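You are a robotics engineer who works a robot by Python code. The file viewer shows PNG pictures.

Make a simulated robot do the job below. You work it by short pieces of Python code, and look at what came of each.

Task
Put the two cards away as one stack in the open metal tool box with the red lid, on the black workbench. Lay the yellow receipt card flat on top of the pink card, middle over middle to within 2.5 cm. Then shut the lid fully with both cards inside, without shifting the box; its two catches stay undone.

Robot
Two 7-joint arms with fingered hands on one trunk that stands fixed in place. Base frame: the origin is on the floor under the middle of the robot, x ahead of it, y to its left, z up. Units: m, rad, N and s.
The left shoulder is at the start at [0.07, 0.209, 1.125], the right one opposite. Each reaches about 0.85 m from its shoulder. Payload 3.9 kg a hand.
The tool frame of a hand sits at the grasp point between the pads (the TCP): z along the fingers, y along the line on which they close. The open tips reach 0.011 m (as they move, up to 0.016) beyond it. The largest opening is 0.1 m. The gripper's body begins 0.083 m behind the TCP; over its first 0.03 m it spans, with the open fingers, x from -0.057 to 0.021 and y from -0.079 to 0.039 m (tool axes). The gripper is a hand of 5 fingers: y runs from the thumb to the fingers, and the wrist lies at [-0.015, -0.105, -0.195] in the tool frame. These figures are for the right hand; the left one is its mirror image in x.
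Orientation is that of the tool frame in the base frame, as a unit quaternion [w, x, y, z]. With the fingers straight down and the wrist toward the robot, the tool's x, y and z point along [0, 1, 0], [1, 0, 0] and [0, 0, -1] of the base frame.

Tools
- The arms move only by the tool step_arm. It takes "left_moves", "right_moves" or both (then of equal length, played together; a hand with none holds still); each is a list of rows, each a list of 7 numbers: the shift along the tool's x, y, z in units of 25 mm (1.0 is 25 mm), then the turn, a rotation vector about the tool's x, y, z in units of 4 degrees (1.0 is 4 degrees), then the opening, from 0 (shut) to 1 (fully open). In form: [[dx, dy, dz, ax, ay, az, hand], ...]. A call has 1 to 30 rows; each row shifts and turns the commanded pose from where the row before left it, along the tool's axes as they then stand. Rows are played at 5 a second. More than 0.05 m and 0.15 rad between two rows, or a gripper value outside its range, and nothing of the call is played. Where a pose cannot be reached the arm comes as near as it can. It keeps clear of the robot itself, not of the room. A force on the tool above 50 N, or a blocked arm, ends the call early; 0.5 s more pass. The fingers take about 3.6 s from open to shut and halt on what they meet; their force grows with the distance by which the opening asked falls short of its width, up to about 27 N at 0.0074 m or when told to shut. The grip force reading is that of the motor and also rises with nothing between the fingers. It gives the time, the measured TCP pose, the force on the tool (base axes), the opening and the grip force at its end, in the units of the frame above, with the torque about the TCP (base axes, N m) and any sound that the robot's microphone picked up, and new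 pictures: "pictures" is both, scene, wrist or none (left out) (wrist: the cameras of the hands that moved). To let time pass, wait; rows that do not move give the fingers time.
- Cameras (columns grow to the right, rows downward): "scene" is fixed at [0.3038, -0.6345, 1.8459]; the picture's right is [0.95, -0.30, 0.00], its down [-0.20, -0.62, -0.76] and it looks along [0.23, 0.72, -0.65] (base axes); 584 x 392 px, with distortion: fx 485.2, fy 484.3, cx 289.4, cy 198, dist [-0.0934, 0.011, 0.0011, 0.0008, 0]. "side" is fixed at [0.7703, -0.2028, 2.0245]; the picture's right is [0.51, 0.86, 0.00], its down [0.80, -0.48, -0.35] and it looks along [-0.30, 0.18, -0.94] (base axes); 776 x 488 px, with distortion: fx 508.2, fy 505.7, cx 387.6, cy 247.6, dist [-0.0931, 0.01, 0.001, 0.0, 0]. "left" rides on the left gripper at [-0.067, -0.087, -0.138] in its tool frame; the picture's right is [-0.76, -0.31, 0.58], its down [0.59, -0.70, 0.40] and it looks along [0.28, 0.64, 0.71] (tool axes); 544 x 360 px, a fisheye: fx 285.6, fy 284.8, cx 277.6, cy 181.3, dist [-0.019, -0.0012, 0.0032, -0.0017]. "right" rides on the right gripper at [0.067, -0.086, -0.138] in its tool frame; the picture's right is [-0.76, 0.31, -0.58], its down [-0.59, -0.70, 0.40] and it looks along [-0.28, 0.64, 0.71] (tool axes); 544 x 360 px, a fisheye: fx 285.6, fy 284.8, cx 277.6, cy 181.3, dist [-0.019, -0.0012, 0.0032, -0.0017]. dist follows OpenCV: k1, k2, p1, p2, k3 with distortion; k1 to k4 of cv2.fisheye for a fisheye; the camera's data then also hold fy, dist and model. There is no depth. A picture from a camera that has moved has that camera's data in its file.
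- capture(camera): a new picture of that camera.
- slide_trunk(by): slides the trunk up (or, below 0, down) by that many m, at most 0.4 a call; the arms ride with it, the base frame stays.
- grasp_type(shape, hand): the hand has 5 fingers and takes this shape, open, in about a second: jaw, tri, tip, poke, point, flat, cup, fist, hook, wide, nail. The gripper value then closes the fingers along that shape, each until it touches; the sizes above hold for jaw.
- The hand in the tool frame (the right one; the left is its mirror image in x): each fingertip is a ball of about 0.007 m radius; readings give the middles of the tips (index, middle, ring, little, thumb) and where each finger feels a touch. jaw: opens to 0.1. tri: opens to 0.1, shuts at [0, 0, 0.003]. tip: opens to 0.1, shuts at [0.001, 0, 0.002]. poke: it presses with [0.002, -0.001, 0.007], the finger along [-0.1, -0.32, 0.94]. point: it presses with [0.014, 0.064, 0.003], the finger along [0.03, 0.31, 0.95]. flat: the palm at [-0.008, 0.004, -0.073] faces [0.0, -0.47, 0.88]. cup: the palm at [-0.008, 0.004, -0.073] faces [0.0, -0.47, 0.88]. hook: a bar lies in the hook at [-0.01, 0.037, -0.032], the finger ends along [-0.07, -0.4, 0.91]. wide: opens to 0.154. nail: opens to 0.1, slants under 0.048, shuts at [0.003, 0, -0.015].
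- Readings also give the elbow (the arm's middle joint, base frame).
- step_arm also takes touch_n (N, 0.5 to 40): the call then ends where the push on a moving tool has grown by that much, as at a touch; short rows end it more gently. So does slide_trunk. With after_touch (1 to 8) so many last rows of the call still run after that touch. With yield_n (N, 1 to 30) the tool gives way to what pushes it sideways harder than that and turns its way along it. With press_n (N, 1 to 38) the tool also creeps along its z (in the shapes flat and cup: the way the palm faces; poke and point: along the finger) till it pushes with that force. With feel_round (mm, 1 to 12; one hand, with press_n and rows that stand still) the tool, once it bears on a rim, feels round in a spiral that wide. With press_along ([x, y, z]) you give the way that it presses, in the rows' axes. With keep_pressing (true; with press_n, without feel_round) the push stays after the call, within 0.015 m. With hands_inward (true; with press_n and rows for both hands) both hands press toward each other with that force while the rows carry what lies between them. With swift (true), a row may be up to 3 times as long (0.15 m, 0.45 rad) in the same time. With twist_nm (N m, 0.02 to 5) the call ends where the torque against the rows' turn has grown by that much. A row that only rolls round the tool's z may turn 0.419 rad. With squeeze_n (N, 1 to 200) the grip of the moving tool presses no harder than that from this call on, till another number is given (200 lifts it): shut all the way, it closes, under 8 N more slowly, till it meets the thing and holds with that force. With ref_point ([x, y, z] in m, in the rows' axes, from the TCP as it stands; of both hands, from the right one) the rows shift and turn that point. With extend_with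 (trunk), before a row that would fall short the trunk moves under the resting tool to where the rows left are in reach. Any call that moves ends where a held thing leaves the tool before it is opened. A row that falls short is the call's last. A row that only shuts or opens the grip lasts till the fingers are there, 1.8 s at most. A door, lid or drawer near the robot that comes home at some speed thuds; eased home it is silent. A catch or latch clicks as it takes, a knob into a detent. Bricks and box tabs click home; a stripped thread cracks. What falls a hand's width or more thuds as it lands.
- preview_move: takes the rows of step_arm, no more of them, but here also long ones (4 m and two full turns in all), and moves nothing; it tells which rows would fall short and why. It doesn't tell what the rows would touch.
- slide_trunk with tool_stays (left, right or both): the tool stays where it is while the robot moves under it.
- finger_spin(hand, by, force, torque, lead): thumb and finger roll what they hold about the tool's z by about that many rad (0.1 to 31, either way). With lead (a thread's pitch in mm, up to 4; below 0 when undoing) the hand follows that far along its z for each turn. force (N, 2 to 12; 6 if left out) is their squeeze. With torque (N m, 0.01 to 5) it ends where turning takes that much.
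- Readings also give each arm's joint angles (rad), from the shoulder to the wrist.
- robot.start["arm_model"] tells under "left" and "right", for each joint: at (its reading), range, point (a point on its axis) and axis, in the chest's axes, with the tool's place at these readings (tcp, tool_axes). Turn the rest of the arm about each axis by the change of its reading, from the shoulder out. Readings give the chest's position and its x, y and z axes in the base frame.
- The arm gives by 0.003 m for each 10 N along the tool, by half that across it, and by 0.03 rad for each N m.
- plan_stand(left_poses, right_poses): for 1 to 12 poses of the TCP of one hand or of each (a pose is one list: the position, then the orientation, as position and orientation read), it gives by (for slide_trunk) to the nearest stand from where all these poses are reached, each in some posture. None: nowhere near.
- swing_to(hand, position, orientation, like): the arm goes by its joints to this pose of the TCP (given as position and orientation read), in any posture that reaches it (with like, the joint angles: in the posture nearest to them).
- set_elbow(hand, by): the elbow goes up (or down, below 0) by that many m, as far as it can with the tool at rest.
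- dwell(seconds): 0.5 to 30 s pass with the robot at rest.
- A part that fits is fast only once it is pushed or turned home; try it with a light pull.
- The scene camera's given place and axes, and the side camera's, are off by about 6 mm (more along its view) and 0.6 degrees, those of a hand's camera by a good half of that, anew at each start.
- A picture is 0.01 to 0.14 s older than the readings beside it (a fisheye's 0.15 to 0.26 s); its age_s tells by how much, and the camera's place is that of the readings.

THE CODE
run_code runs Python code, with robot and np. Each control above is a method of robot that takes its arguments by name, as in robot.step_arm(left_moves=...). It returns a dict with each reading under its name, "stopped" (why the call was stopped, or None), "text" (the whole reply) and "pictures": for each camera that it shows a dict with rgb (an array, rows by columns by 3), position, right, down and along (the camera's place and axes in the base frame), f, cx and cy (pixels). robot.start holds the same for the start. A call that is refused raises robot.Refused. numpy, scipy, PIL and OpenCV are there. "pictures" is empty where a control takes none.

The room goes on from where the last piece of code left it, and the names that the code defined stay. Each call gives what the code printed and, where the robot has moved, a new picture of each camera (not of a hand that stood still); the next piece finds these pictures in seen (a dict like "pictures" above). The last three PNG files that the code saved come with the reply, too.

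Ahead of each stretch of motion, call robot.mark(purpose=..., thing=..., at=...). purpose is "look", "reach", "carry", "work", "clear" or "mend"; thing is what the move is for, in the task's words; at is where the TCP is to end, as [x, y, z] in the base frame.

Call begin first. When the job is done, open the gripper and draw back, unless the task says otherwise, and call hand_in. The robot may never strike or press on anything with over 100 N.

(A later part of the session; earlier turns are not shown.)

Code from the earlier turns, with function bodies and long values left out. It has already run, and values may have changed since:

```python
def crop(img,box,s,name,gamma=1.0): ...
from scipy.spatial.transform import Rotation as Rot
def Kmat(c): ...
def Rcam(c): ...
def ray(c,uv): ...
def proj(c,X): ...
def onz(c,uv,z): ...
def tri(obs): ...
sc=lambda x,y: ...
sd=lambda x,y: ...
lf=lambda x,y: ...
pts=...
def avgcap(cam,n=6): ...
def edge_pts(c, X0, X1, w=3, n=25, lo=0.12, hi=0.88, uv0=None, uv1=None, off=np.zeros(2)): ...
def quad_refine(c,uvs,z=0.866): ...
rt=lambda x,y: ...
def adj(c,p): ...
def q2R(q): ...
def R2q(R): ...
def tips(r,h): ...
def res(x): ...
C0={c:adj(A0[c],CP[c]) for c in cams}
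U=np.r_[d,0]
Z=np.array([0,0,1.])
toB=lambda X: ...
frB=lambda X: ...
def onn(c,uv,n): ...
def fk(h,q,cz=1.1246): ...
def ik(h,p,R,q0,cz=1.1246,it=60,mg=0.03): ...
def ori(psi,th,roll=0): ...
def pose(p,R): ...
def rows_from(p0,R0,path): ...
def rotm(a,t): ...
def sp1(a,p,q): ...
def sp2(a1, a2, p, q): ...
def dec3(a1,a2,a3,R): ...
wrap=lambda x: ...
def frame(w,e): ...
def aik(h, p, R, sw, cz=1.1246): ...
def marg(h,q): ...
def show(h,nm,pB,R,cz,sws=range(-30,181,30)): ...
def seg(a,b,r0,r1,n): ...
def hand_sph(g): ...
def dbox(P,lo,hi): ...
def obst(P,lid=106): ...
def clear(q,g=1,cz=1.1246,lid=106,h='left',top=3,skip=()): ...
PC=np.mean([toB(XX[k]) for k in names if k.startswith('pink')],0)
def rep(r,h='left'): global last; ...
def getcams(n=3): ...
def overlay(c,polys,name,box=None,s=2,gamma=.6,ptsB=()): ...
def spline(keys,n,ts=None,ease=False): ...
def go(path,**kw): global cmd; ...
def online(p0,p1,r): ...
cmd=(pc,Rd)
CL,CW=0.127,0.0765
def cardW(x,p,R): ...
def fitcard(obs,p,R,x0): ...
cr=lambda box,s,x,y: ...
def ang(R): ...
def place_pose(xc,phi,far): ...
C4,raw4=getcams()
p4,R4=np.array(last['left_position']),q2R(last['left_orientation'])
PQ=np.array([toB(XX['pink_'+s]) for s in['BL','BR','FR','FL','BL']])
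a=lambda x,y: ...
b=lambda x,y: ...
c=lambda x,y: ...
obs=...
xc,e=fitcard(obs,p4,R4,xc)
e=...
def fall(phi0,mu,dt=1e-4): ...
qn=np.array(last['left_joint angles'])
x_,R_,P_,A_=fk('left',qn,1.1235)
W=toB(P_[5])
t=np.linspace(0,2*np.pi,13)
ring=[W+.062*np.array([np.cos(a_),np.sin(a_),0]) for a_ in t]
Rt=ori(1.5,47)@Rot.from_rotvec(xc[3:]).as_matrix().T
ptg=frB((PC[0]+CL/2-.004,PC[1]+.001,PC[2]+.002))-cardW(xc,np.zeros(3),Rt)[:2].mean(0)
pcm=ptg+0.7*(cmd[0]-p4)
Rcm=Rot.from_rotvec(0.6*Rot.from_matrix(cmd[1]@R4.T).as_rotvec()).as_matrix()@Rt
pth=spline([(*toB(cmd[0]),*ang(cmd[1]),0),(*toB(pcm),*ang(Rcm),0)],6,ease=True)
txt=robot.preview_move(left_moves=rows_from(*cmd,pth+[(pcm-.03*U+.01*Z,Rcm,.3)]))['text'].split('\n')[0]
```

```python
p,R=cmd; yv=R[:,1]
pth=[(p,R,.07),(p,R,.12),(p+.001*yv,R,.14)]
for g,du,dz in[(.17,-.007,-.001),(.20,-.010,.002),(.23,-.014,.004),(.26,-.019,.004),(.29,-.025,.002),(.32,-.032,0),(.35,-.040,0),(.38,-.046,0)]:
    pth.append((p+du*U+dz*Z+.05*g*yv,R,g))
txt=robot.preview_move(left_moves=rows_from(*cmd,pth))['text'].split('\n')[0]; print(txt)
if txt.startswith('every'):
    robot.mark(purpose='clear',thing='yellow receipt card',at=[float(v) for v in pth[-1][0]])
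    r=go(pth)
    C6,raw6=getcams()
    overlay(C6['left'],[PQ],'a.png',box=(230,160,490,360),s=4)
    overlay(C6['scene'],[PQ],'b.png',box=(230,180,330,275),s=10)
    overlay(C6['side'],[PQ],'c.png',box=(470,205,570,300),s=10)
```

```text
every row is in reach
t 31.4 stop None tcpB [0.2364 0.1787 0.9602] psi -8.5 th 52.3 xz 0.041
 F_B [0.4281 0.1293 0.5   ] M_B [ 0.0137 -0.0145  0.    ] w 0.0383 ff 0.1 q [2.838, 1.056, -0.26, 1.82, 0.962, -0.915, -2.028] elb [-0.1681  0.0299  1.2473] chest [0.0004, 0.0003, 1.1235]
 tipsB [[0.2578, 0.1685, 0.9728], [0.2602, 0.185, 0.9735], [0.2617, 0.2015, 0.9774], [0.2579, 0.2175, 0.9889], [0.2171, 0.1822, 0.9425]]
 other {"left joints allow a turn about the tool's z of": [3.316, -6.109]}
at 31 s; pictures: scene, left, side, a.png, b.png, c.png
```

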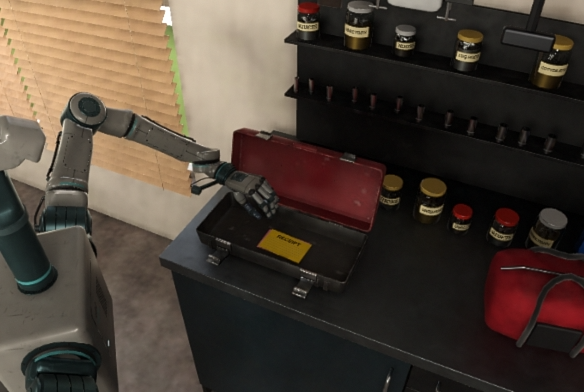

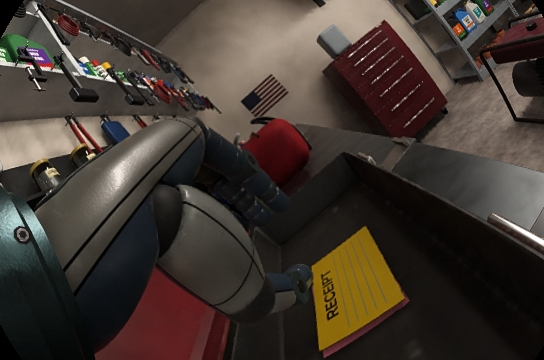

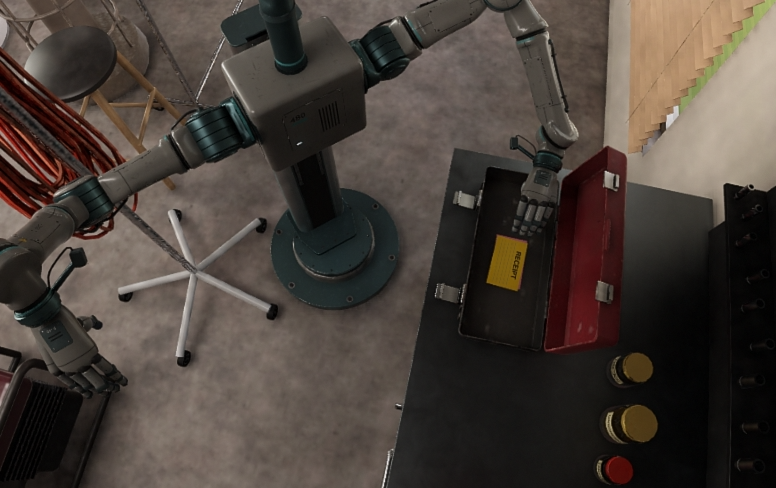

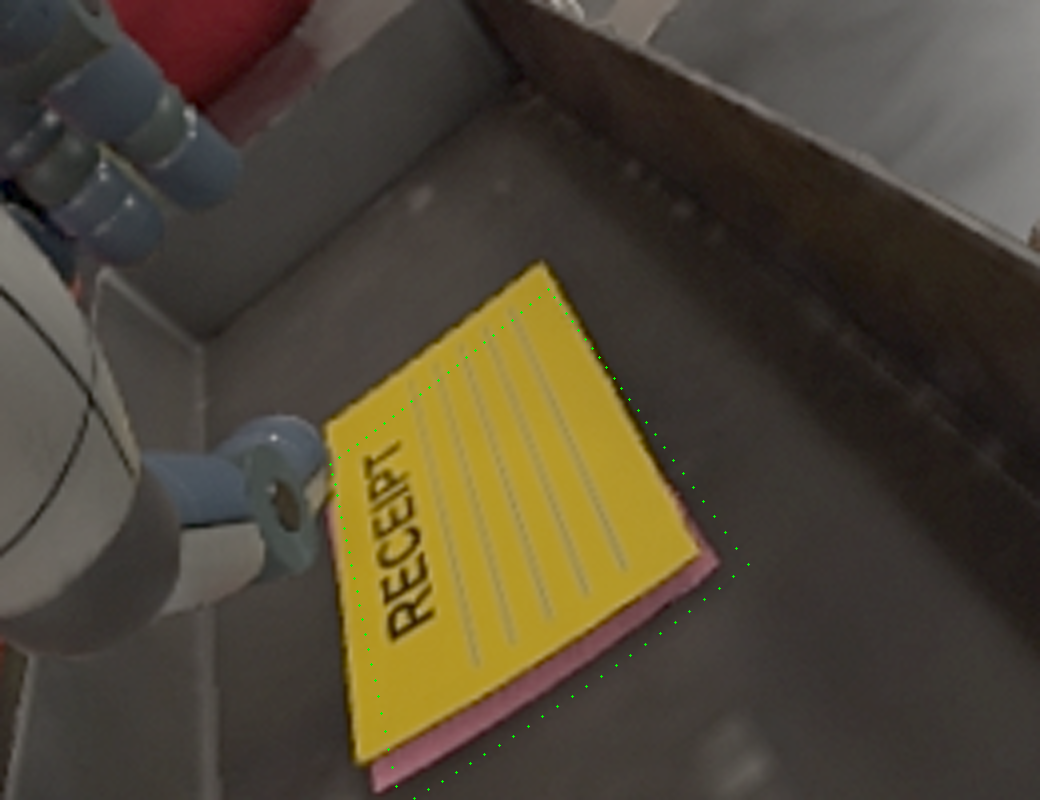

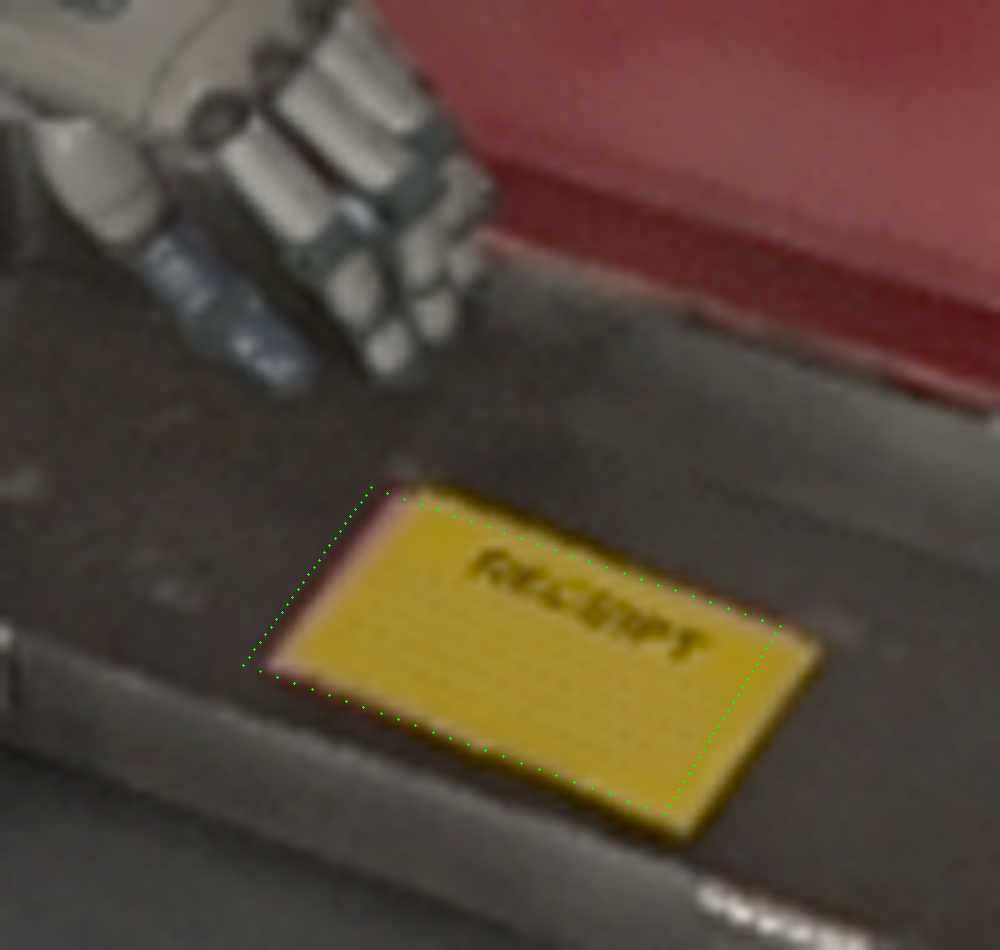

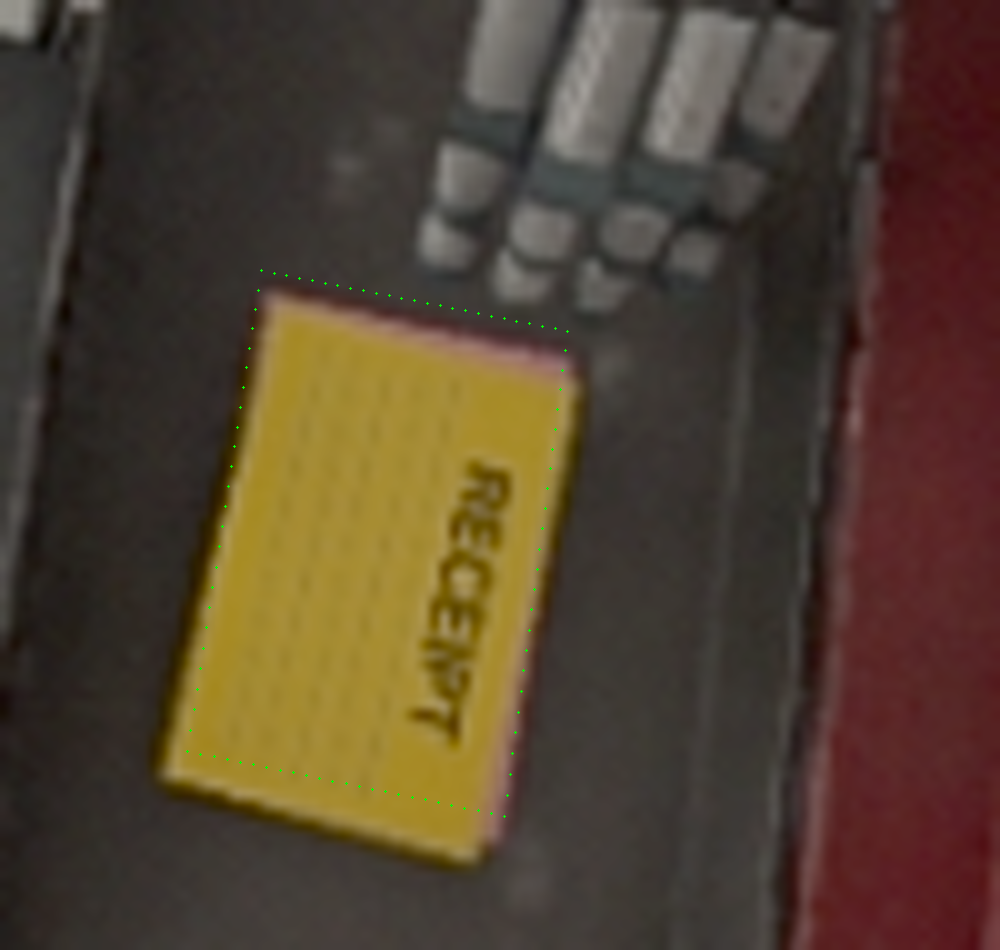

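```python
a=lambda x,y:cr((230,160),4,x,y)
Yq=toB(onz(C6['left'],np.array([a(326,424),a(542,261),a(701,553),a(357,767)]),PC[2]+.001)); Pn=toB(onz(C6['left'],np.array([a(720,566),a(376,795)]),PC[2]))
e=(Pn[1]-Pn[0]); e/=np.linalg.norm(e); pc_now=Pn.mean(0)+np.array([e[1],-e[0],0])*np.linalg.norm(Yq[:2].mean(0)-Yq[2:].mean(0))/2
print(Yq,Pn,'yellow',Yq.mean(0),'pink',pc_now,'offset mm',1000*np.linalg.norm((Yq.mean(0)-pc_now)[:2]))
lines=[[(0.08,n_,z_),(0.49,n_,z_)] for n_,z_ in[(0.087,.9105),(0.274,.9105),(0.328,1.092),(0.379,1.075)]]
overlay(C0['scene'],lines,'a.png',box=(185,115,400,305),s=6)
overlay(C0['side'],lines,'b.png',box=(430,135,640,365),s=5)
overlay(C0['left'],lines,'c.png',box=(250,10,544,330),s=4)
```

```text
[[0.3677 0.2176 0.8648]
 [0.3613 0.1391 0.8648]
 [0.2293 0.1479 0.8648]
 [0.2349 0.2266 0.8648]] [[0.2244 0.1464 0.8638]
 [0.2259 0.224  0.8638]] yellow [0.2983 0.1828 0.8648] pink [0.2914 0.184  0.8638] offset mm 6.979803838443826
at 31 s; pictures: a.png, b.png, c.png
```

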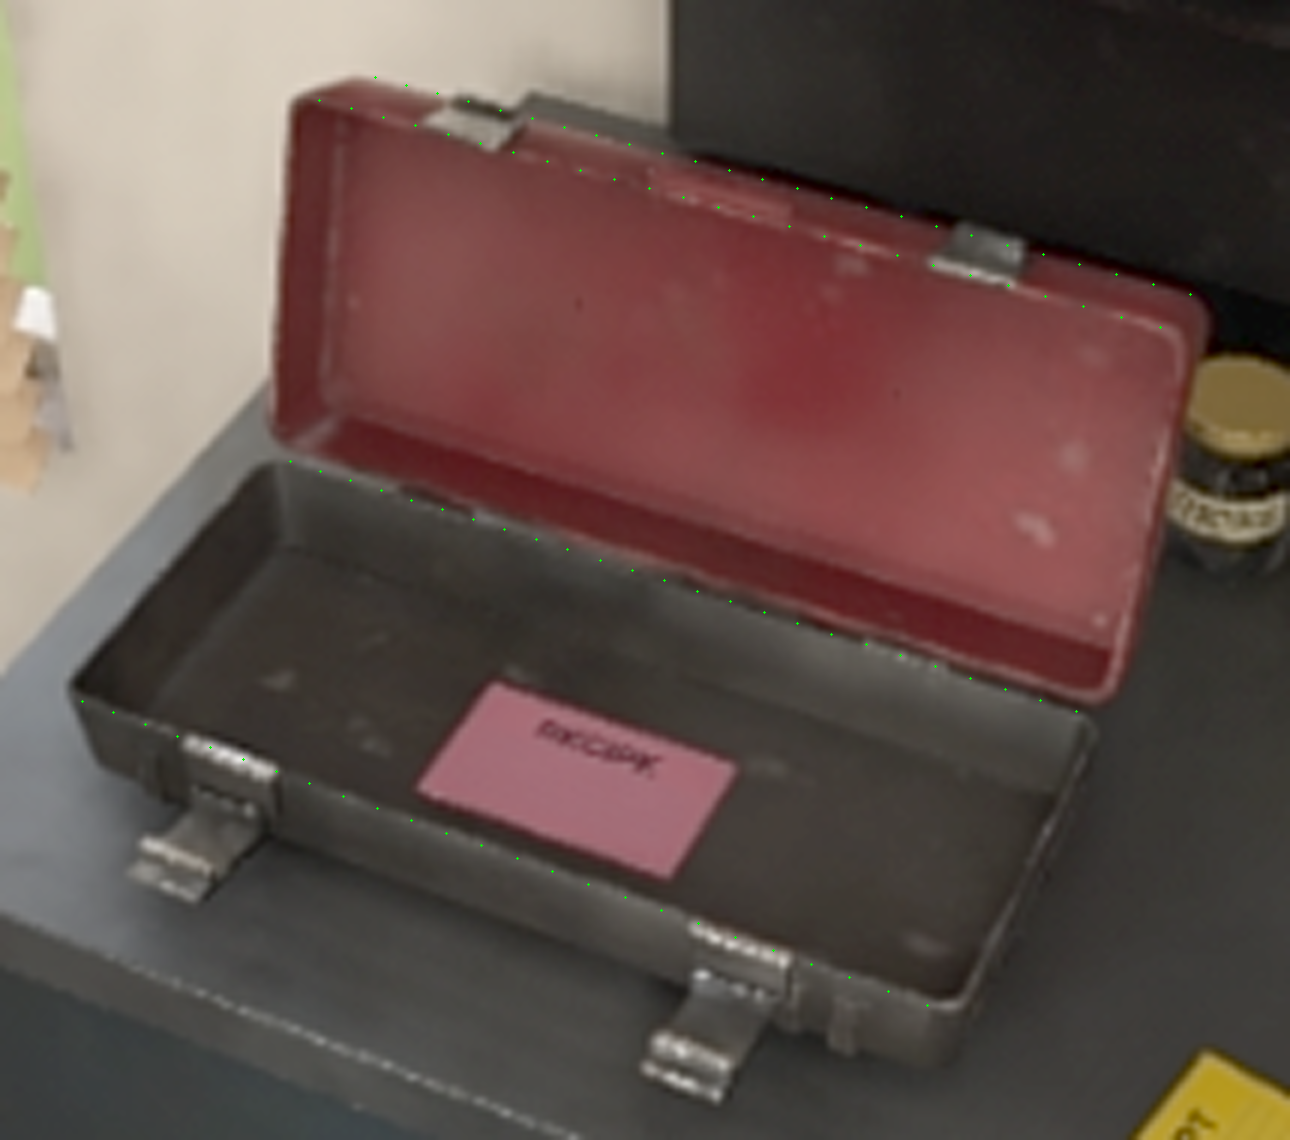

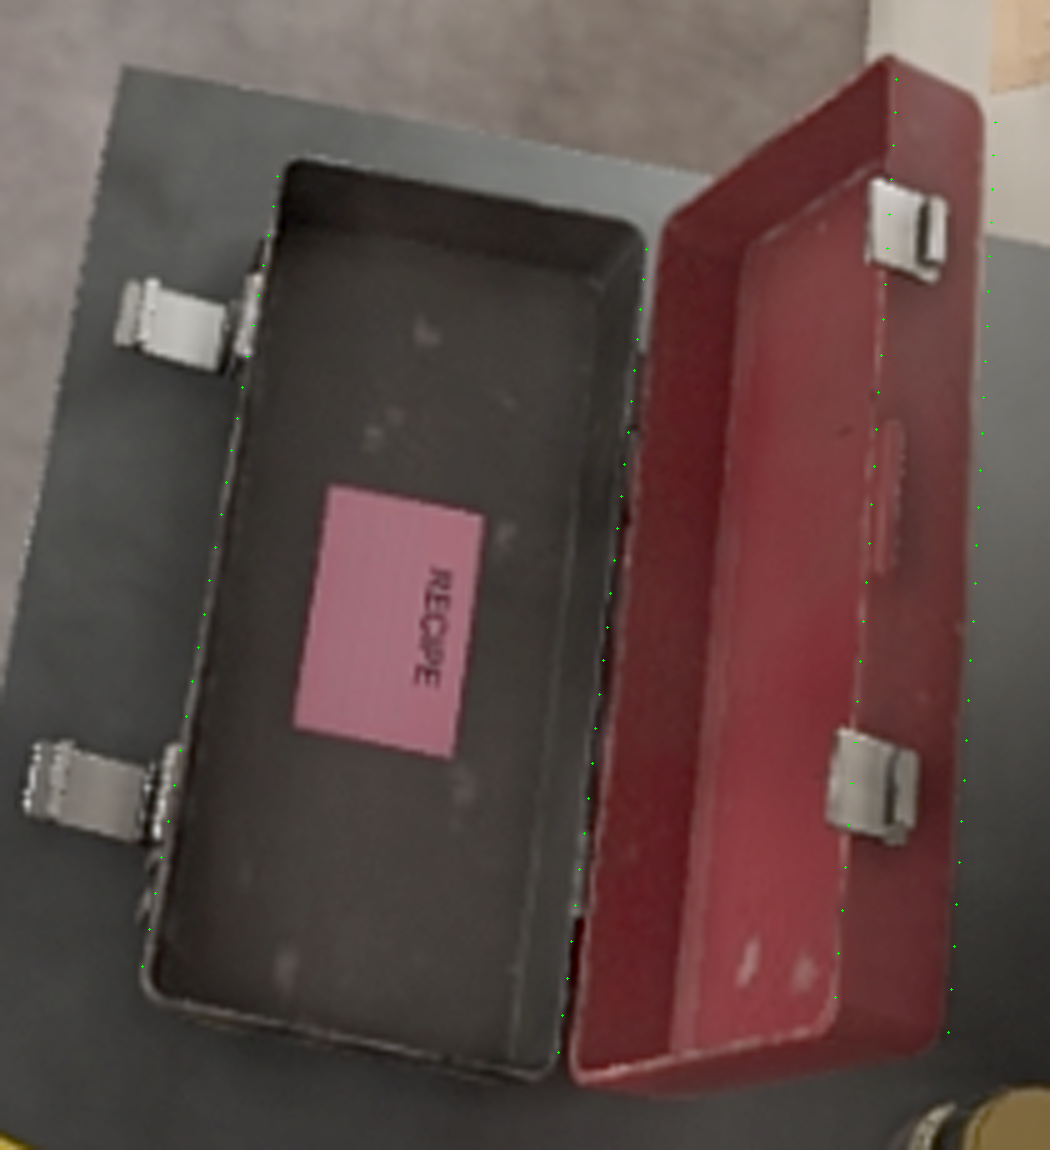

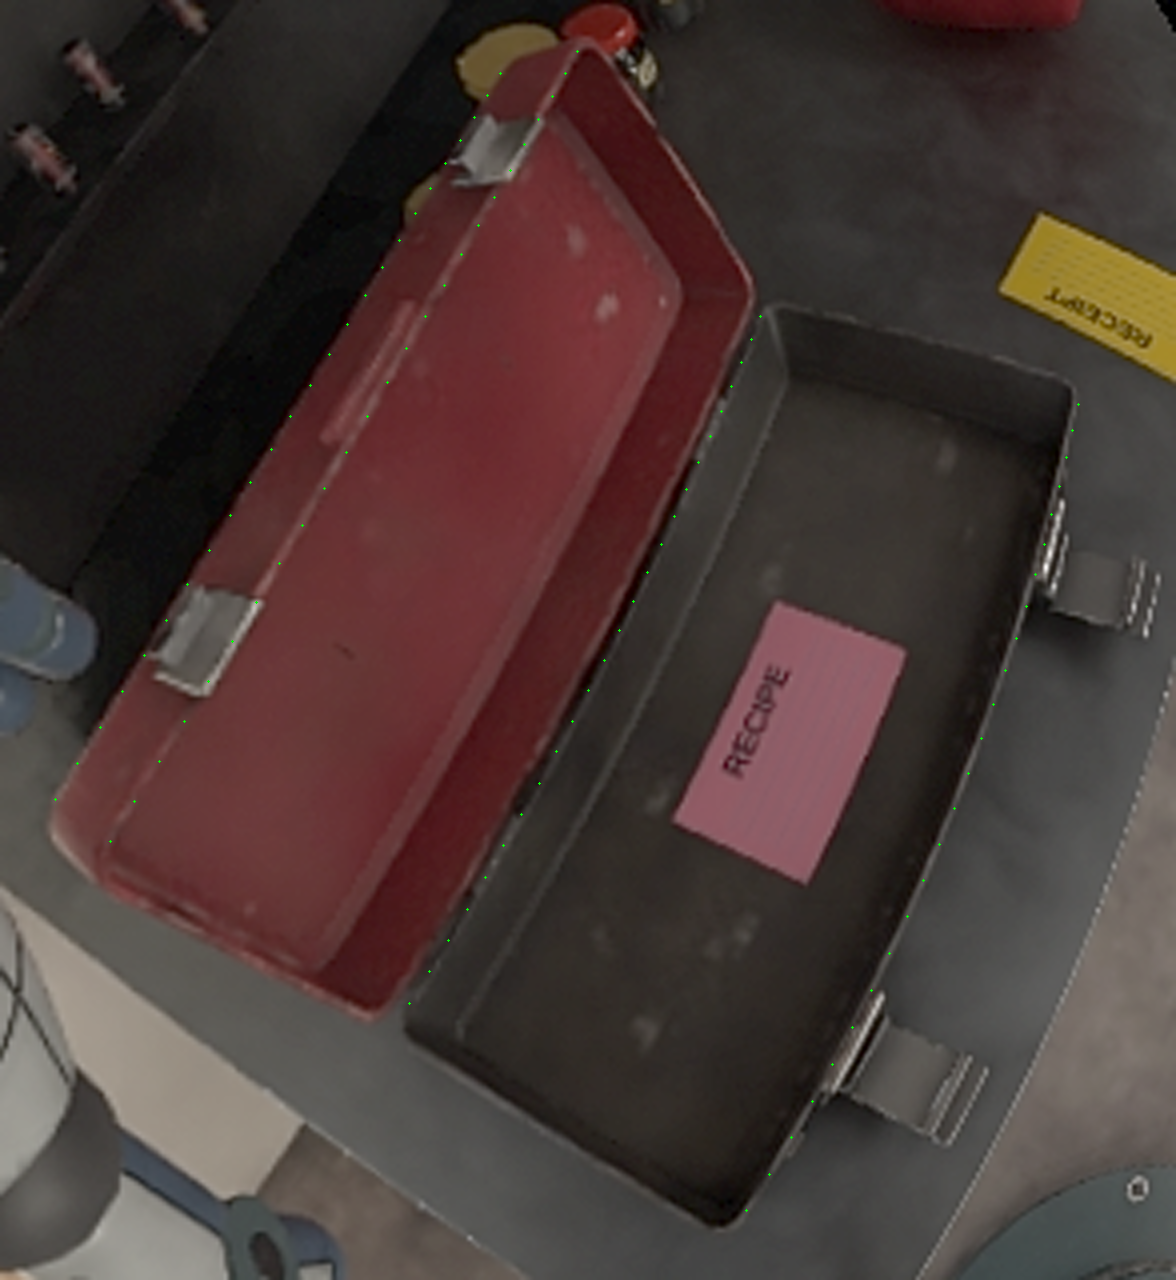

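```python
HN,HZ=0.277,0.910
def lidpt(a,er,et,u=0.285):
    a=np.radians(a); return np.array([u,HN-er*np.cos(a)+et*np.sin(a),HZ+er*np.sin(a)+et*np.cos(a)])
def cage(a,th,g,er=.170,et=.0275,psi=90,u=0.288): return (*lidpt(a,er,et,u),psi,th,0,g)
kc=(*toB(cmd[0]),*ang(cmd[1]),.38)
for psi in[90,82]:
    kg=cage(105.3,96,.92,psi=psi)
    appr=spline([kc,(0.262,0.20,1.045,22,64,3,.58),(0.28,0.275,1.128,62,82,1,.85),(kg[0],kg[1]-.006,1.122,psi-4,94,0,.92),kg],24,ts=[0,1.1,2.3,3.2,3.9],ease=True)
    arc=[(frB(k[:3]),ori(*k[3:6]),k[6]) for k in[cage(80,80,.6,psi=psi),cage(55,60,.6,psi=psi),cage(30,45,.65,er=.168,psi=psi),cage(5,35,.7,er=.16,psi=psi),cage(0,35,.7,er=.18,psi=psi)]]
    print(psi,robot.preview_move(left_moves=rows_from(*cmd,appr+arc))['text'].split('\n')[0])
    rw=np.array(rows_from(*cmd,appr)); print(np.linalg.norm(rw[:,:3],axis=1).max(),np.linalg.norm(rw[:,3:6],axis=1).max())
    for (p,R,g),la in zip(appr[1::2]+arc,[105.3]*12+[80,55,30,5,0]):
        s='';cl=None
        for sw in range(60,181,20):
            for q in aik('left',p,R,sw):
                s+=' %d:%s%.2f'%(sw,'+' if q[5]>0 else '-',marg('left',q)); cl=q
        print(np.round(toB(p),3),s,clear(cl,g,lid=la,top=2) if cl is not None else '')
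```

```text
90 every row is in reach
1.1264596902364472 2.503408929778799
[0.239 0.176 0.973]  80:-0.28 80:+0.28 100:-0.38 100:+0.06 140:-0.08 140:+0.08 160:-0.24 160:+0.24 180:-0.39 180:+0.39 [(0.056, 'wrist', 'lid'), (0.068, 'fore', 'lid')]
[0.244 0.178 0.988]  80:-0.35 80:+0.35 100:-0.27 100:+0.14 140:-0.01 140:+0.01 160:-0.17 160:+0.17 180:-0.32 180:+0.32 [(0.074, 'wrist', 'lid'), (0.078, 'fingers', 'lid')]
[0.251 0.185 1.008]  80:-0.03 80:+0.03 80:-0.37 80:+0.37 100:-0.08 100:+0.08 160:-0.08 160:+0.08 180:-0.22 180:+0.22 [(0.076, 'fingers', 'lid'), (0.09, 'palm', 'lid')]
[0.26  0.196 1.036]  80:-0.11 80:+0.02 180:-0.11 180:+0.11 [(0.069, 'fingers', 'lid'), (0.09, 'palm', 'lid')]
[0.268 0.216 1.074]  80:-0.31 80:+0.04 180:-0.01 180:+0.01 [(0.054, 'fingers', 'lid'), (0.092, 'palm', 'lid')]
[0.276 0.25  1.116]  60:-0.04 80:-0.70 80:+0.13 100:-0.44 100:+0.32 100:-0.32 100:+0.32 120:-0.10 120:+0.10 180:-0.02 [(0.036, 'fingers', 'lid'), (0.103, 'thumb', 'lid')]
[0.282 0.288 1.128]  60:-0.26 80:-0.82 80:+0.13 100:-0.67 100:+0.32 100:-0.30 100:+0.30 120:-0.36 120:+0.36 120:-0.06 120:+0.06 140:-0.21 140:+0.21 160:-0.16 160:+0.16 180:-0.18 180:+0.09 [(0.03, 'fingers', 'lid'), (0.082, 'thumb', 'lid')]
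[0.287 0.329 1.125]  60:-0.39 80:-0.85 80:+0.11 100:-0.83 100:+0.28 100:-0.15 100:+0.15 120:-0.60 120:+0.37 120:-0.10 120:+0.10 140:-0.47 140:+0.40 160:-0.41 160:+0.33 180:-0.42 180:+0.18 [(0.033, 'fingers', 'lid'), (0.051, 'thumb', 'lid')]
[0.288 0.344 1.119]  60:-0.43 80:-0.86 80:+0.11 100:-0.89 100:+0.25 100:-0.09 100:+0.09 120:-0.70 120:+0.34 120:-0.03 120:+0.03 140:-0.58 140:+0.36 160:-0.53 160:+0.31 180:-0.53 180:+0.19 [(0.029, 'fingers', 'lid'), (0.038, 'thumb', 'lid')]
[0.288 0.347 1.101]  60:-0.42 80:-0.86 80:+0.15 100:-0.90 100:+0.29 100:-0.05 100:+0.05 120:-0.74 120:+0.38 120:-0.03 120:+0.03 140:-0.62 140:+0.40 160:-0.56 160:+0.35 180:-0.55 180:+0.24 [(0.016, 'fingers', 'lid'), (0.028, 'thumb', 'lid')]
[0.288 0.348 1.082]  60:-0.41 80:-0.85 80:+0.19 100:-0.93 100:+0.33 100:-0.02 100:+0.02 120:-0.76 120:+0.42 120:-0.05 120:+0.05 140:-0.64 140:+0.44 160:-0.58 160:+0.40 180:-0.55 180:+0.28 [(0.011, 'fingers', 'lid'), (0.022, 'thumb', 'lid')]
[0.288 0.348 1.067]  60:-0.39 60:+0.03 80:-0.84 80:+0.22 100:-0.96 100:+0.37 100:-0.00 100:+0.00 120:-0.78 120:+0.46 120:-0.06 120:+0.06 140:-0.65 140:+0.48 160:-0.59 160:+0.43 180:-0.55 180:+0.31 [(0.008, 'fingers', 'lid'), (0.017, 'thumb', 'lid')]
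[0.288 0.275 1.082]  60:-0.24 60:+0.04 80:-0.68 80:+0.39 100:-0.88 100:+0.69 100:-0.10 100:+0.10 120:-0.54 120:+0.54 120:-0.19 120:+0.19 140:-0.35 140:+0.35 160:-0.26 160:+0.26 180:-0.24 180:+0.24 [(-0.001, 'fingers', 'lid'), (0.002, 'thumb', 'lid')]
[0.288 0.202 1.065]  60:-0.18 80:-0.30 80:+0.30 100:-0.43 100:+0.49 120:-0.41 120:+0.49 120:-0.21 120:+0.21 140:-0.34 140:+0.34 160:-0.20 160:+0.20 180:-0.12 180:+0.12 [(-0.0, 'fingers', 'lid'), (0.003, 'thumb', 'lid')]
[0.288 0.145 1.018]  60:-0.04 120:+0.27 120:+0.09 140:+0.33 160:+0.33 180:+0.24 [(0.002, 'fingers', 'lid'), (0.004, 'thumb', 'lid')]
[0.288 0.12  0.951]  60:-0.08 60:+0.04 140:-0.13 140:+0.13 160:-0.36 160:+0.38 180:-0.08 180:+0.08 [(-0.001, 'fingers', 'lid'), (-0.001, 'thumb', 'front')]
[0.288 0.097 0.938]  160:-0.31 160:+0.31 180:-0.01 180:+0.01 [(-0.003, 'fingers', 'lid'), (0.005, 'thumb', 'front')]
82 every row is in reach
1.1264596902364472 2.562610249747412
[0.239 0.176 0.973]  80:-0.28 80:+0.28 100:-0.38 100:+0.06 140:-0.08 140:+0.08 160:-0.24 160:+0.24 180:-0.39 180:+0.39 [(0.056, 'wrist', 'lid'), (0.068, 'fore', 'lid')]
[0.244 0.178 0.988]  80:-0.35 80:+0.35 100:-0.27 100:+0.14 140:-0.01 140:+0.01 160:-0.17 160:+0.17 180:-0.32 180:+0.32 [(0.074, 'wrist', 'lid'), (0.078, 'fingers', 'lid')]
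[0.251 0.185 1.008]  80:-0.03 80:+0.03 80:-0.37 80:+0.37 100:-0.08 100:+0.08 160:-0.08 160:+0.08 180:-0.22 180:+0.22 [(0.076, 'fingers', 'lid'), (0.09, 'palm', 'lid')]
[0.26  0.196 1.036]  80:-0.11 80:+0.02 180:-0.11 180:+0.11 [(0.069, 'fingers', 'lid'), (0.09, 'palm', 'lid')]
[0.268 0.216 1.074]  80:-0.31 80:+0.05 180:-0.00 180:+0.00 [(0.054, 'fingers', 'lid'), (0.093, 'palm', 'lid')]
[0.276 0.25  1.116]  60:-0.04 80:-0.70 80:+0.14 100:-0.45 100:+0.34 100:-0.33 100:+0.33 120:-0.11 120:+0.11 180:-0.02 [(0.035, 'fingers', 'lid'), (0.103, 'thumb', 'lid')]
[0.282 0.288 1.128]  60:-0.26 80:-0.82 80:+0.12 100:-0.67 100:+0.31 100:-0.31 100:+0.31 120:-0.36 120:+0.36 120:-0.06 120:+0.06 140:-0.21 140:+0.21 160:-0.16 160:+0.16 180:-0.18 180:+0.04 [(0.03, 'fingers', 'lid'), (0.082, 'thumb', 'lid')]
[0.287 0.329 1.125]  60:-0.38 80:-0.86 80:+0.05 100:-0.81 100:+0.20 100:-0.17 100:+0.17 120:-0.58 120:+0.28 120:-0.12 120:+0.12 140:-0.44 140:+0.29 160:-0.39 160:+0.21 180:-0.40 180:+0.03 [(0.033, 'fingers', 'lid'), (0.05, 'thumb', 'lid')]
[0.288 0.344 1.119]  60:-0.42 80:-0.87 80:+0.03 100:-0.87 100:+0.16 100:-0.11 100:+0.11 120:-0.67 120:+0.23 120:-0.06 120:+0.06 140:-0.55 140:+0.24 160:-0.50 160:+0.17 180:-0.51 180:+0.03 [(0.03, 'fingers', 'lid'), (0.038, 'thumb', 'lid')]
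[0.288 0.347 1.101]  60:-0.42 80:-0.86 80:+0.07 100:-0.91 100:+0.20 100:-0.07 100:+0.07 120:-0.71 120:+0.27 120:-0.06 120:+0.06 140:-0.59 140:+0.28 160:-0.54 160:+0.21 180:-0.54 180:+0.08 [(0.016, 'fingers', 'lid'), (0.027, 'thumb', 'lid')]
[0.288 0.348 1.082]  60:-0.40 80:-0.85 80:+0.10 100:-0.94 100:+0.24 100:-0.04 100:+0.04 120:-0.74 120:+0.32 120:-0.08 120:+0.08 140:-0.61 140:+0.33 160:-0.56 160:+0.26 180:-0.56 180:+0.12 [(0.011, 'fingers', 'lid'), (0.021, 'thumb', 'lid')]
[0.288 0.348 1.067]  60:-0.39 80:-0.84 80:+0.13 100:-0.96 100:+0.27 100:-0.02 100:+0.02 120:-0.75 120:+0.35 120:-0.09 120:+0.09 140:-0.62 140:+0.36 160:-0.57 160:+0.30 180:-0.56 180:+0.15 [(0.007, 'fingers', 'lid'), (0.017, 'thumb', 'lid')]
[0.288 0.275 1.082]  60:-0.20 60:+0.06 80:-0.73 80:+0.38 100:-0.83 100:+0.65 100:-0.15 100:+0.15 120:-0.47 120:+0.47 120:-0.14 120:+0.14 140:-0.29 140:+0.29 160:-0.21 160:+0.21 180:-0.21 180:+0.21 [(-0.002, 'fingers', 'lid'), (0.002, 'thumb', 'lid')]
[0.288 0.202 1.065]  60:-0.13 60:+0.08 80:-0.41 80:+0.41 100:-0.41 100:+0.41 100:-0.02 100:+0.02 120:-0.41 120:+0.41 120:-0.17 120:+0.17 140:-0.25 140:+0.25 160:-0.13 160:+0.13 180:-0.07 180:+0.07 [(-0.001, 'fingers', 'lid'), (0.002, 'thumb', 'lid')]
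[0.288 0.145 1.018]  60:-0.24 60:+0.16 80:-0.24 80:+0.24 100:-0.11 100:+0.24 120:+0.24 120:+0.17 140:+0.24 160:+0.24 180:+0.24 [(0.002, 'fingers', 'lid'), (0.004, 'thumb', 'lid')]
[0.288 0.12  0.951]  60:+0.30 80:-0.05 80:+0.05 140:-0.26 140:+0.26 160:-0.30 160:+0.30 180:-0.11 180:+0.11 [(-0.001, 'fingers', 'lid'), (-0.001, 'thumb', 'front')]
[0.288 0.097 0.938]  60:+0.28 140:-0.12 140:+0.12 160:-0.30 160:+0.30 180:-0.05 180:+0.05 [(-0.003, 'fingers', 'lid'), (0.004, 'thumb', 'front')]
at 31 s; pictures: scene, side
```

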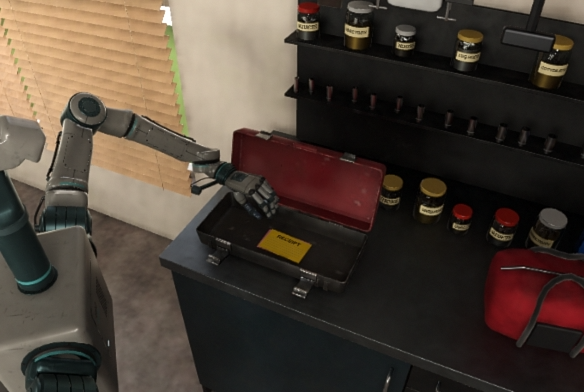

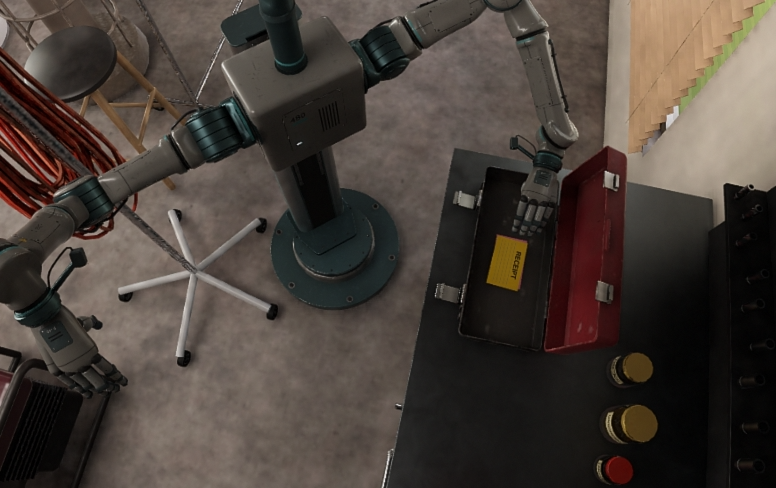

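```python
kg=cage(105.3,96,.92)
arc=[(frB(k[:3]),ori(*k[3:6]),k[6]) for k in[cage(80,80,.6),cage(55,60,.6,psi=87),cage(30,45,.65,er=.168,psi=80),cage(5,35,.7,er=.16,psi=75),cage(0,35,.7,er=.18,psi=75)]]
opts={}
for nm,(m1,m2,m3) in dict(a=((0.275,0.20,1.04,30,52,3,.58),(0.288,0.275,1.12,72,70,1,.85),(kg[0],kg[1]-.008,1.122,88,89,0,.92)),
    b=((0.285,0.205,1.035,32,48,3,.58),(0.292,0.28,1.115,74,66,1,.85),(kg[0],kg[1]-.008,1.12,88,88,0,.92))).items():
    appr=spline([kc,m1,m2,m3,kg],25,ts=[0,1.3,2.55,3.4,4.1],ease=True); opts[nm]=appr
    print(nm,robot.preview_move(left_moves=rows_from(*cmd,appr+arc))['text'].split('\n')[0])
    rw=np.array(rows_from(*cmd,appr)); print(np.linalg.norm(rw[:,:3],axis=1).max(),np.linalg.norm(rw[:,3:6],axis=1).max())
    for (p,R,g),la in zip(appr[::2]+arc,[105.3]*13+[80,55,30,5,0]):
        s='';cl=None
        for sw in range(100,181,15):
            for q in aik('left',p,R,sw):
                if q[0]>0: s+=' %d:%s%.2f'%(sw,'+' if q[5]>0 else '-',marg('left',q)); cl=q
        print(np.round(toB(p),3),s,(np.round(cl[4:],1),clear(cl,g,lid=la,top=1)) if cl is not None else '')
print(last['left_joint angles'])
```

```text
a every row is in reach
1.0714873709042056 2.6505401192975757
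[0.237 0.175 0.966]  100:-0.46 100:+0.02 130:-0.04 130:+0.04 145:-0.16 145:+0.16 160:-0.28 160:+0.28 175:-0.39 175:+0.39 (array([-2.1,  1.5,  0.1]), [(0.048, 'wrist', 'lid')])
[0.244 0.176 0.975]  100:-0.45 145:-0.12 145:+0.12 160:-0.23 160:+0.23 175:-0.34 175:+0.34 (array([-2. ,  1.4,  0.1]), [(0.063, 'wrist', 'lid')])
[0.252 0.179 0.989]  100:-0.39 145:-0.06 145:+0.06 160:-0.17 160:+0.17 175:-0.28 175:+0.28 (array([-1.8,  1.3,  0.1]), [(0.078, 'fingers', 'lid')])
[0.263 0.185 1.007]  100:-0.25 100:+0.25 160:-0.10 160:+0.10 175:-0.21 175:+0.21 (array([-1.6,  1.2,  0.1]), [(0.075, 'fingers', 'lid')])
[0.273 0.196 1.032]  160:-0.03 160:+0.03 175:-0.12 175:+0.12 (array([-1.2,  1. ,  0.1]), [(0.071, 'fingers', 'lid')])
[0.28  0.215 1.067]  175:-0.00 175:+0.01 (array([-0.6,  0.7,  0. ]), [(0.061, 'fingers', 'lid')])
[0.286 0.249 1.107]  100:-0.51 100:+0.51 115:-0.21 115:+0.21 130:-0.06 130:+0.06 (array([ 0.8,  0.9, -1.8]), [(0.039, 'fingers', 'lid')])
[0.288 0.286 1.121]  100:-0.74 100:+0.61 115:-0.44 115:+0.44 130:-0.27 130:+0.27 145:-0.17 145:+0.17 160:-0.13 160:+0.13 175:-0.13 175:+0.13 (array([ 1.9,  0.6, -2. ]), [(0.033, 'fingers', 'lid')])
[0.288 0.327 1.122]  100:-0.83 100:+0.46 115:-0.62 115:+0.57 130:-0.48 130:+0.48 145:-0.39 145:+0.39 160:-0.35 160:+0.35 175:-0.34 175:+0.34 (array([ 2.2,  0.9, -2.4]), [(0.036, 'fingers', 'lid')])
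[0.288 0.342 1.12 ]  100:-0.87 100:+0.35 115:-0.71 115:+0.44 130:-0.59 130:+0.49 145:-0.51 145:+0.50 160:-0.47 160:+0.46 175:-0.47 175:+0.37 (array([ 2.3,  1.1, -2.6]), [(0.033, 'fingers', 'lid')])
[0.288 0.346 1.102]  100:-0.92 100:+0.33 115:-0.76 115:+0.41 130:-0.65 130:+0.45 145:-0.57 145:+0.45 160:-0.54 160:+0.41 175:-0.53 175:+0.33 (array([ 2.3,  1.2, -2.7]), [(0.017, 'fingers', 'lid')])
[0.288 0.348 1.083]  100:-0.95 100:+0.35 115:-0.80 115:+0.42 130:-0.68 130:+0.46 145:-0.61 145:+0.46 160:-0.57 160:+0.42 175:-0.57 175:+0.33 (array([ 2.4,  1.1, -2.7]), [(0.012, 'fingers', 'lid')])
[0.288 0.348 1.067]  100:-0.96 100:+0.37 115:-0.82 115:+0.44 130:-0.70 130:+0.48 145:-0.63 145:+0.48 160:-0.59 160:+0.43 175:-0.59 175:+0.35 (array([ 2.4,  1.1, -2.7]), [(0.008, 'fingers', 'lid')])
[0.288 0.275 1.082]  100:-0.88 100:+0.69 115:-0.61 115:+0.61 130:-0.43 130:+0.43 145:-0.32 145:+0.32 160:-0.26 160:+0.26 175:-0.24 175:+0.24 (array([ 1.9,  0.8, -1.9]), [(-0.001, 'fingers', 'lid')])
[0.288 0.202 1.065]  100:-0.46 100:+0.46 115:-0.46 115:+0.46 130:-0.41 130:+0.41 145:-0.27 145:+0.27 160:-0.17 160:+0.17 175:-0.12 175:+0.12 (array([ 1.1,  1. , -1.2]), [(-0.0, 'fingers', 'lid')])
[0.288 0.145 1.018]  100:-0.18 100:+0.22 115:-0.05 115:+0.22 130:+0.22 145:+0.22 160:+0.22 175:+0.22 (array([ 0.6,  1.5, -0.8]), [(0.002, 'fingers', 'lid')])
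[0.288 0.12  0.951]  100:+0.20 115:-0.10 115:+0.16 130:-0.23 130:+0.23 145:-0.23 145:+0.23 160:-0.23 160:+0.23 175:-0.23 175:+0.23 (array([ 0.2,  2. , -0.8]), [(-0.001, 'fingers', 'lid')])
[0.288 0.097 0.938]  130:-0.05 130:+0.05 145:-0.23 145:+0.23 160:-0.23 160:+0.23 175:-0.17 175:+0.17 (array([ 0.3,  2. , -0.7]), [(-0.003, 'fingers', 'lid')])
b left hand would fall short: row 11, 12, 13, 14 (row 11: joint 5 at its end (1 is at the shoulder); short by 0.01 m and 0.07 rad; another posture of the arm reaches the last pose; with extend_with the robot looks for a place from which the rows are in reach)
1.0538790210893694 2.6454298442637567
[0.238 0.175 0.966]  100:-0.48 130:-0.04 130:+0.04 145:-0.17 145:+0.17 160:-0.28 160:+0.28 175:-0.39 175:+0.39 (array([-2.1,  1.5,  0.1]), [(0.048, 'wrist', 'lid')])
[0.247 0.177 0.974]  100:-0.50 130:-0.01 130:+0.01 145:-0.14 145:+0.14 160:-0.25 160:+0.25 175:-0.36 175:+0.36 (array([-2. ,  1.4,  0.1]), [(0.062, 'wrist', 'lid')])
[0.258 0.18  0.986]  100:-0.44 145:-0.10 145:+0.10 160:-0.21 160:+0.21 175:-0.32 175:+0.32 (array([-1.8,  1.4,  0.1]), [(0.076, 'fingers', 'lid')])
[0.272 0.188 1.004]  100:-0.25 100:+0.12 145:-0.06 145:+0.06 160:-0.16 160:+0.16 175:-0.26 175:+0.26 (array([-1.5,  1.2,  0. ]), [(0.072, 'fingers', 'lid')])
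[0.283 0.201 1.028]  145:+0.02 160:-0.09 160:+0.09 175:-0.18 175:+0.18 (array([-1.1,  1.1, -0. ]), [(0.067, 'fingers', 'lid')])
[0.288 0.221 1.061]  100:-0.17 100:+0.17 160:+0.02 175:+0.07 (array([-0.5,  0.8, -0.2]), [(0.055, 'fingers', 'lid')])
[0.291 0.255 1.101]  100:-0.49 100:+0.49 115:-0.28 115:+0.28 130:-0.12 130:+0.12 145:-0.05 145:+0.05 160:-0.03 160:+0.03 175:-0.03 175:+0.03 (array([ 0.6,  0.5, -0.9]), [(0.034, 'fingers', 'lid')])
[0.292 0.29  1.116]  100:-0.78 100:+0.67 115:-0.48 115:+0.48 130:-0.30 130:+0.30 145:-0.20 145:+0.20 160:-0.15 160:+0.15 175:-0.14 175:+0.14 (array([ 1.7,  0.6, -1.8]), [(0.033, 'fingers', 'lid')])
[0.289 0.328 1.119]  100:-0.84 100:+0.50 115:-0.62 115:+0.62 130:-0.47 130:+0.47 145:-0.38 145:+0.38 160:-0.34 160:+0.34 175:-0.34 175:+0.34 (array([ 2.2,  0.9, -2.4]), [(0.036, 'fingers', 'lid')])
[0.288 0.342 1.118]  100:-0.87 100:+0.37 115:-0.71 115:+0.46 130:-0.58 130:+0.51 145:-0.50 145:+0.50 160:-0.46 160:+0.46 175:-0.46 175:+0.40 (array([ 2.3,  1.1, -2.6]), [(0.032, 'fingers', 'lid')])
[0.288 0.346 1.101]  100:-0.92 100:+0.34 115:-0.76 115:+0.42 130:-0.64 130:+0.46 145:-0.57 145:+0.47 160:-0.53 160:+0.43 175:-0.53 175:+0.34 (array([ 2.3,  1.1, -2.7]), [(0.017, 'fingers', 'lid')])
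[0.288 0.348 1.082]  100:-0.95 100:+0.35 115:-0.80 115:+0.42 130:-0.68 130:+0.46 145:-0.61 145:+0.46 160:-0.57 160:+0.42 175:-0.57 175:+0.34 (array([ 2.4,  1.1, -2.7]), [(0.012, 'fingers', 'lid')])
[0.288 0.348 1.067]  100:-0.96 100:+0.37 115:-0.82 115:+0.44 130:-0.70 130:+0.48 145:-0.63 145:+0.48 160:-0.59 160:+0.43 175:-0.59 175:+0.35 (array([ 2.4,  1.1, -2.7]), [(0.008, 'fingers', 'lid')])
[0.288 0.275 1.082]  100:-0.88 100:+0.69 115:-0.61 115:+0.61 130:-0.43 130:+0.43 145:-0.32 145:+0.32 160:-0.26 160:+0.26 175:-0.24 175:+0.24 (array([ 1.9,  0.8, -1.9]), [(-0.001, 'fingers', 'lid')])
[0.288 0.202 1.065]  100:-0.46 100:+0.46 115:-0.46 115:+0.46 130:-0.41 130:+0.41 145:-0.27 145:+0.27 160:-0.17 160:+0.17 175:-0.12 175:+0.12 (array([ 1.1,  1. , -1.2]), [(-0.0, 'fingers', 'lid')])
[0.288 0.145 1.018]  100:-0.18 100:+0.22 115:-0.05 115:+0.22 130:+0.22 145:+0.22 160:+0.22 175:+0.22 (array([ 0.6,  1.5, -0.8]), [(0.002, 'fingers', 'lid')])
[0.288 0.12  0.951]  100:+0.20 115:-0.10 115:+0.16 130:-0.23 130:+0.23 145:-0.23 145:+0.23 160:-0.23 160:+0.23 175:-0.23 175:+0.23 (array([ 0.2,  2. , -0.8]), [(-0.001, 'fingers', 'lid')])
[0.288 0.097 0.938]  130:-0.05 130:+0.05 145:-0.23 145:+0.23 160:-0.23 160:+0.23 175:-0.17 175:+0.17 (array([ 0.3,  2. , -0.7]), [(-0.003, 'fingers', 'lid')])
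[2.838, 1.056, -0.26, 1.82, 0.962, -0.915, -2.028]
at 31 s; pictures: scene, side
```

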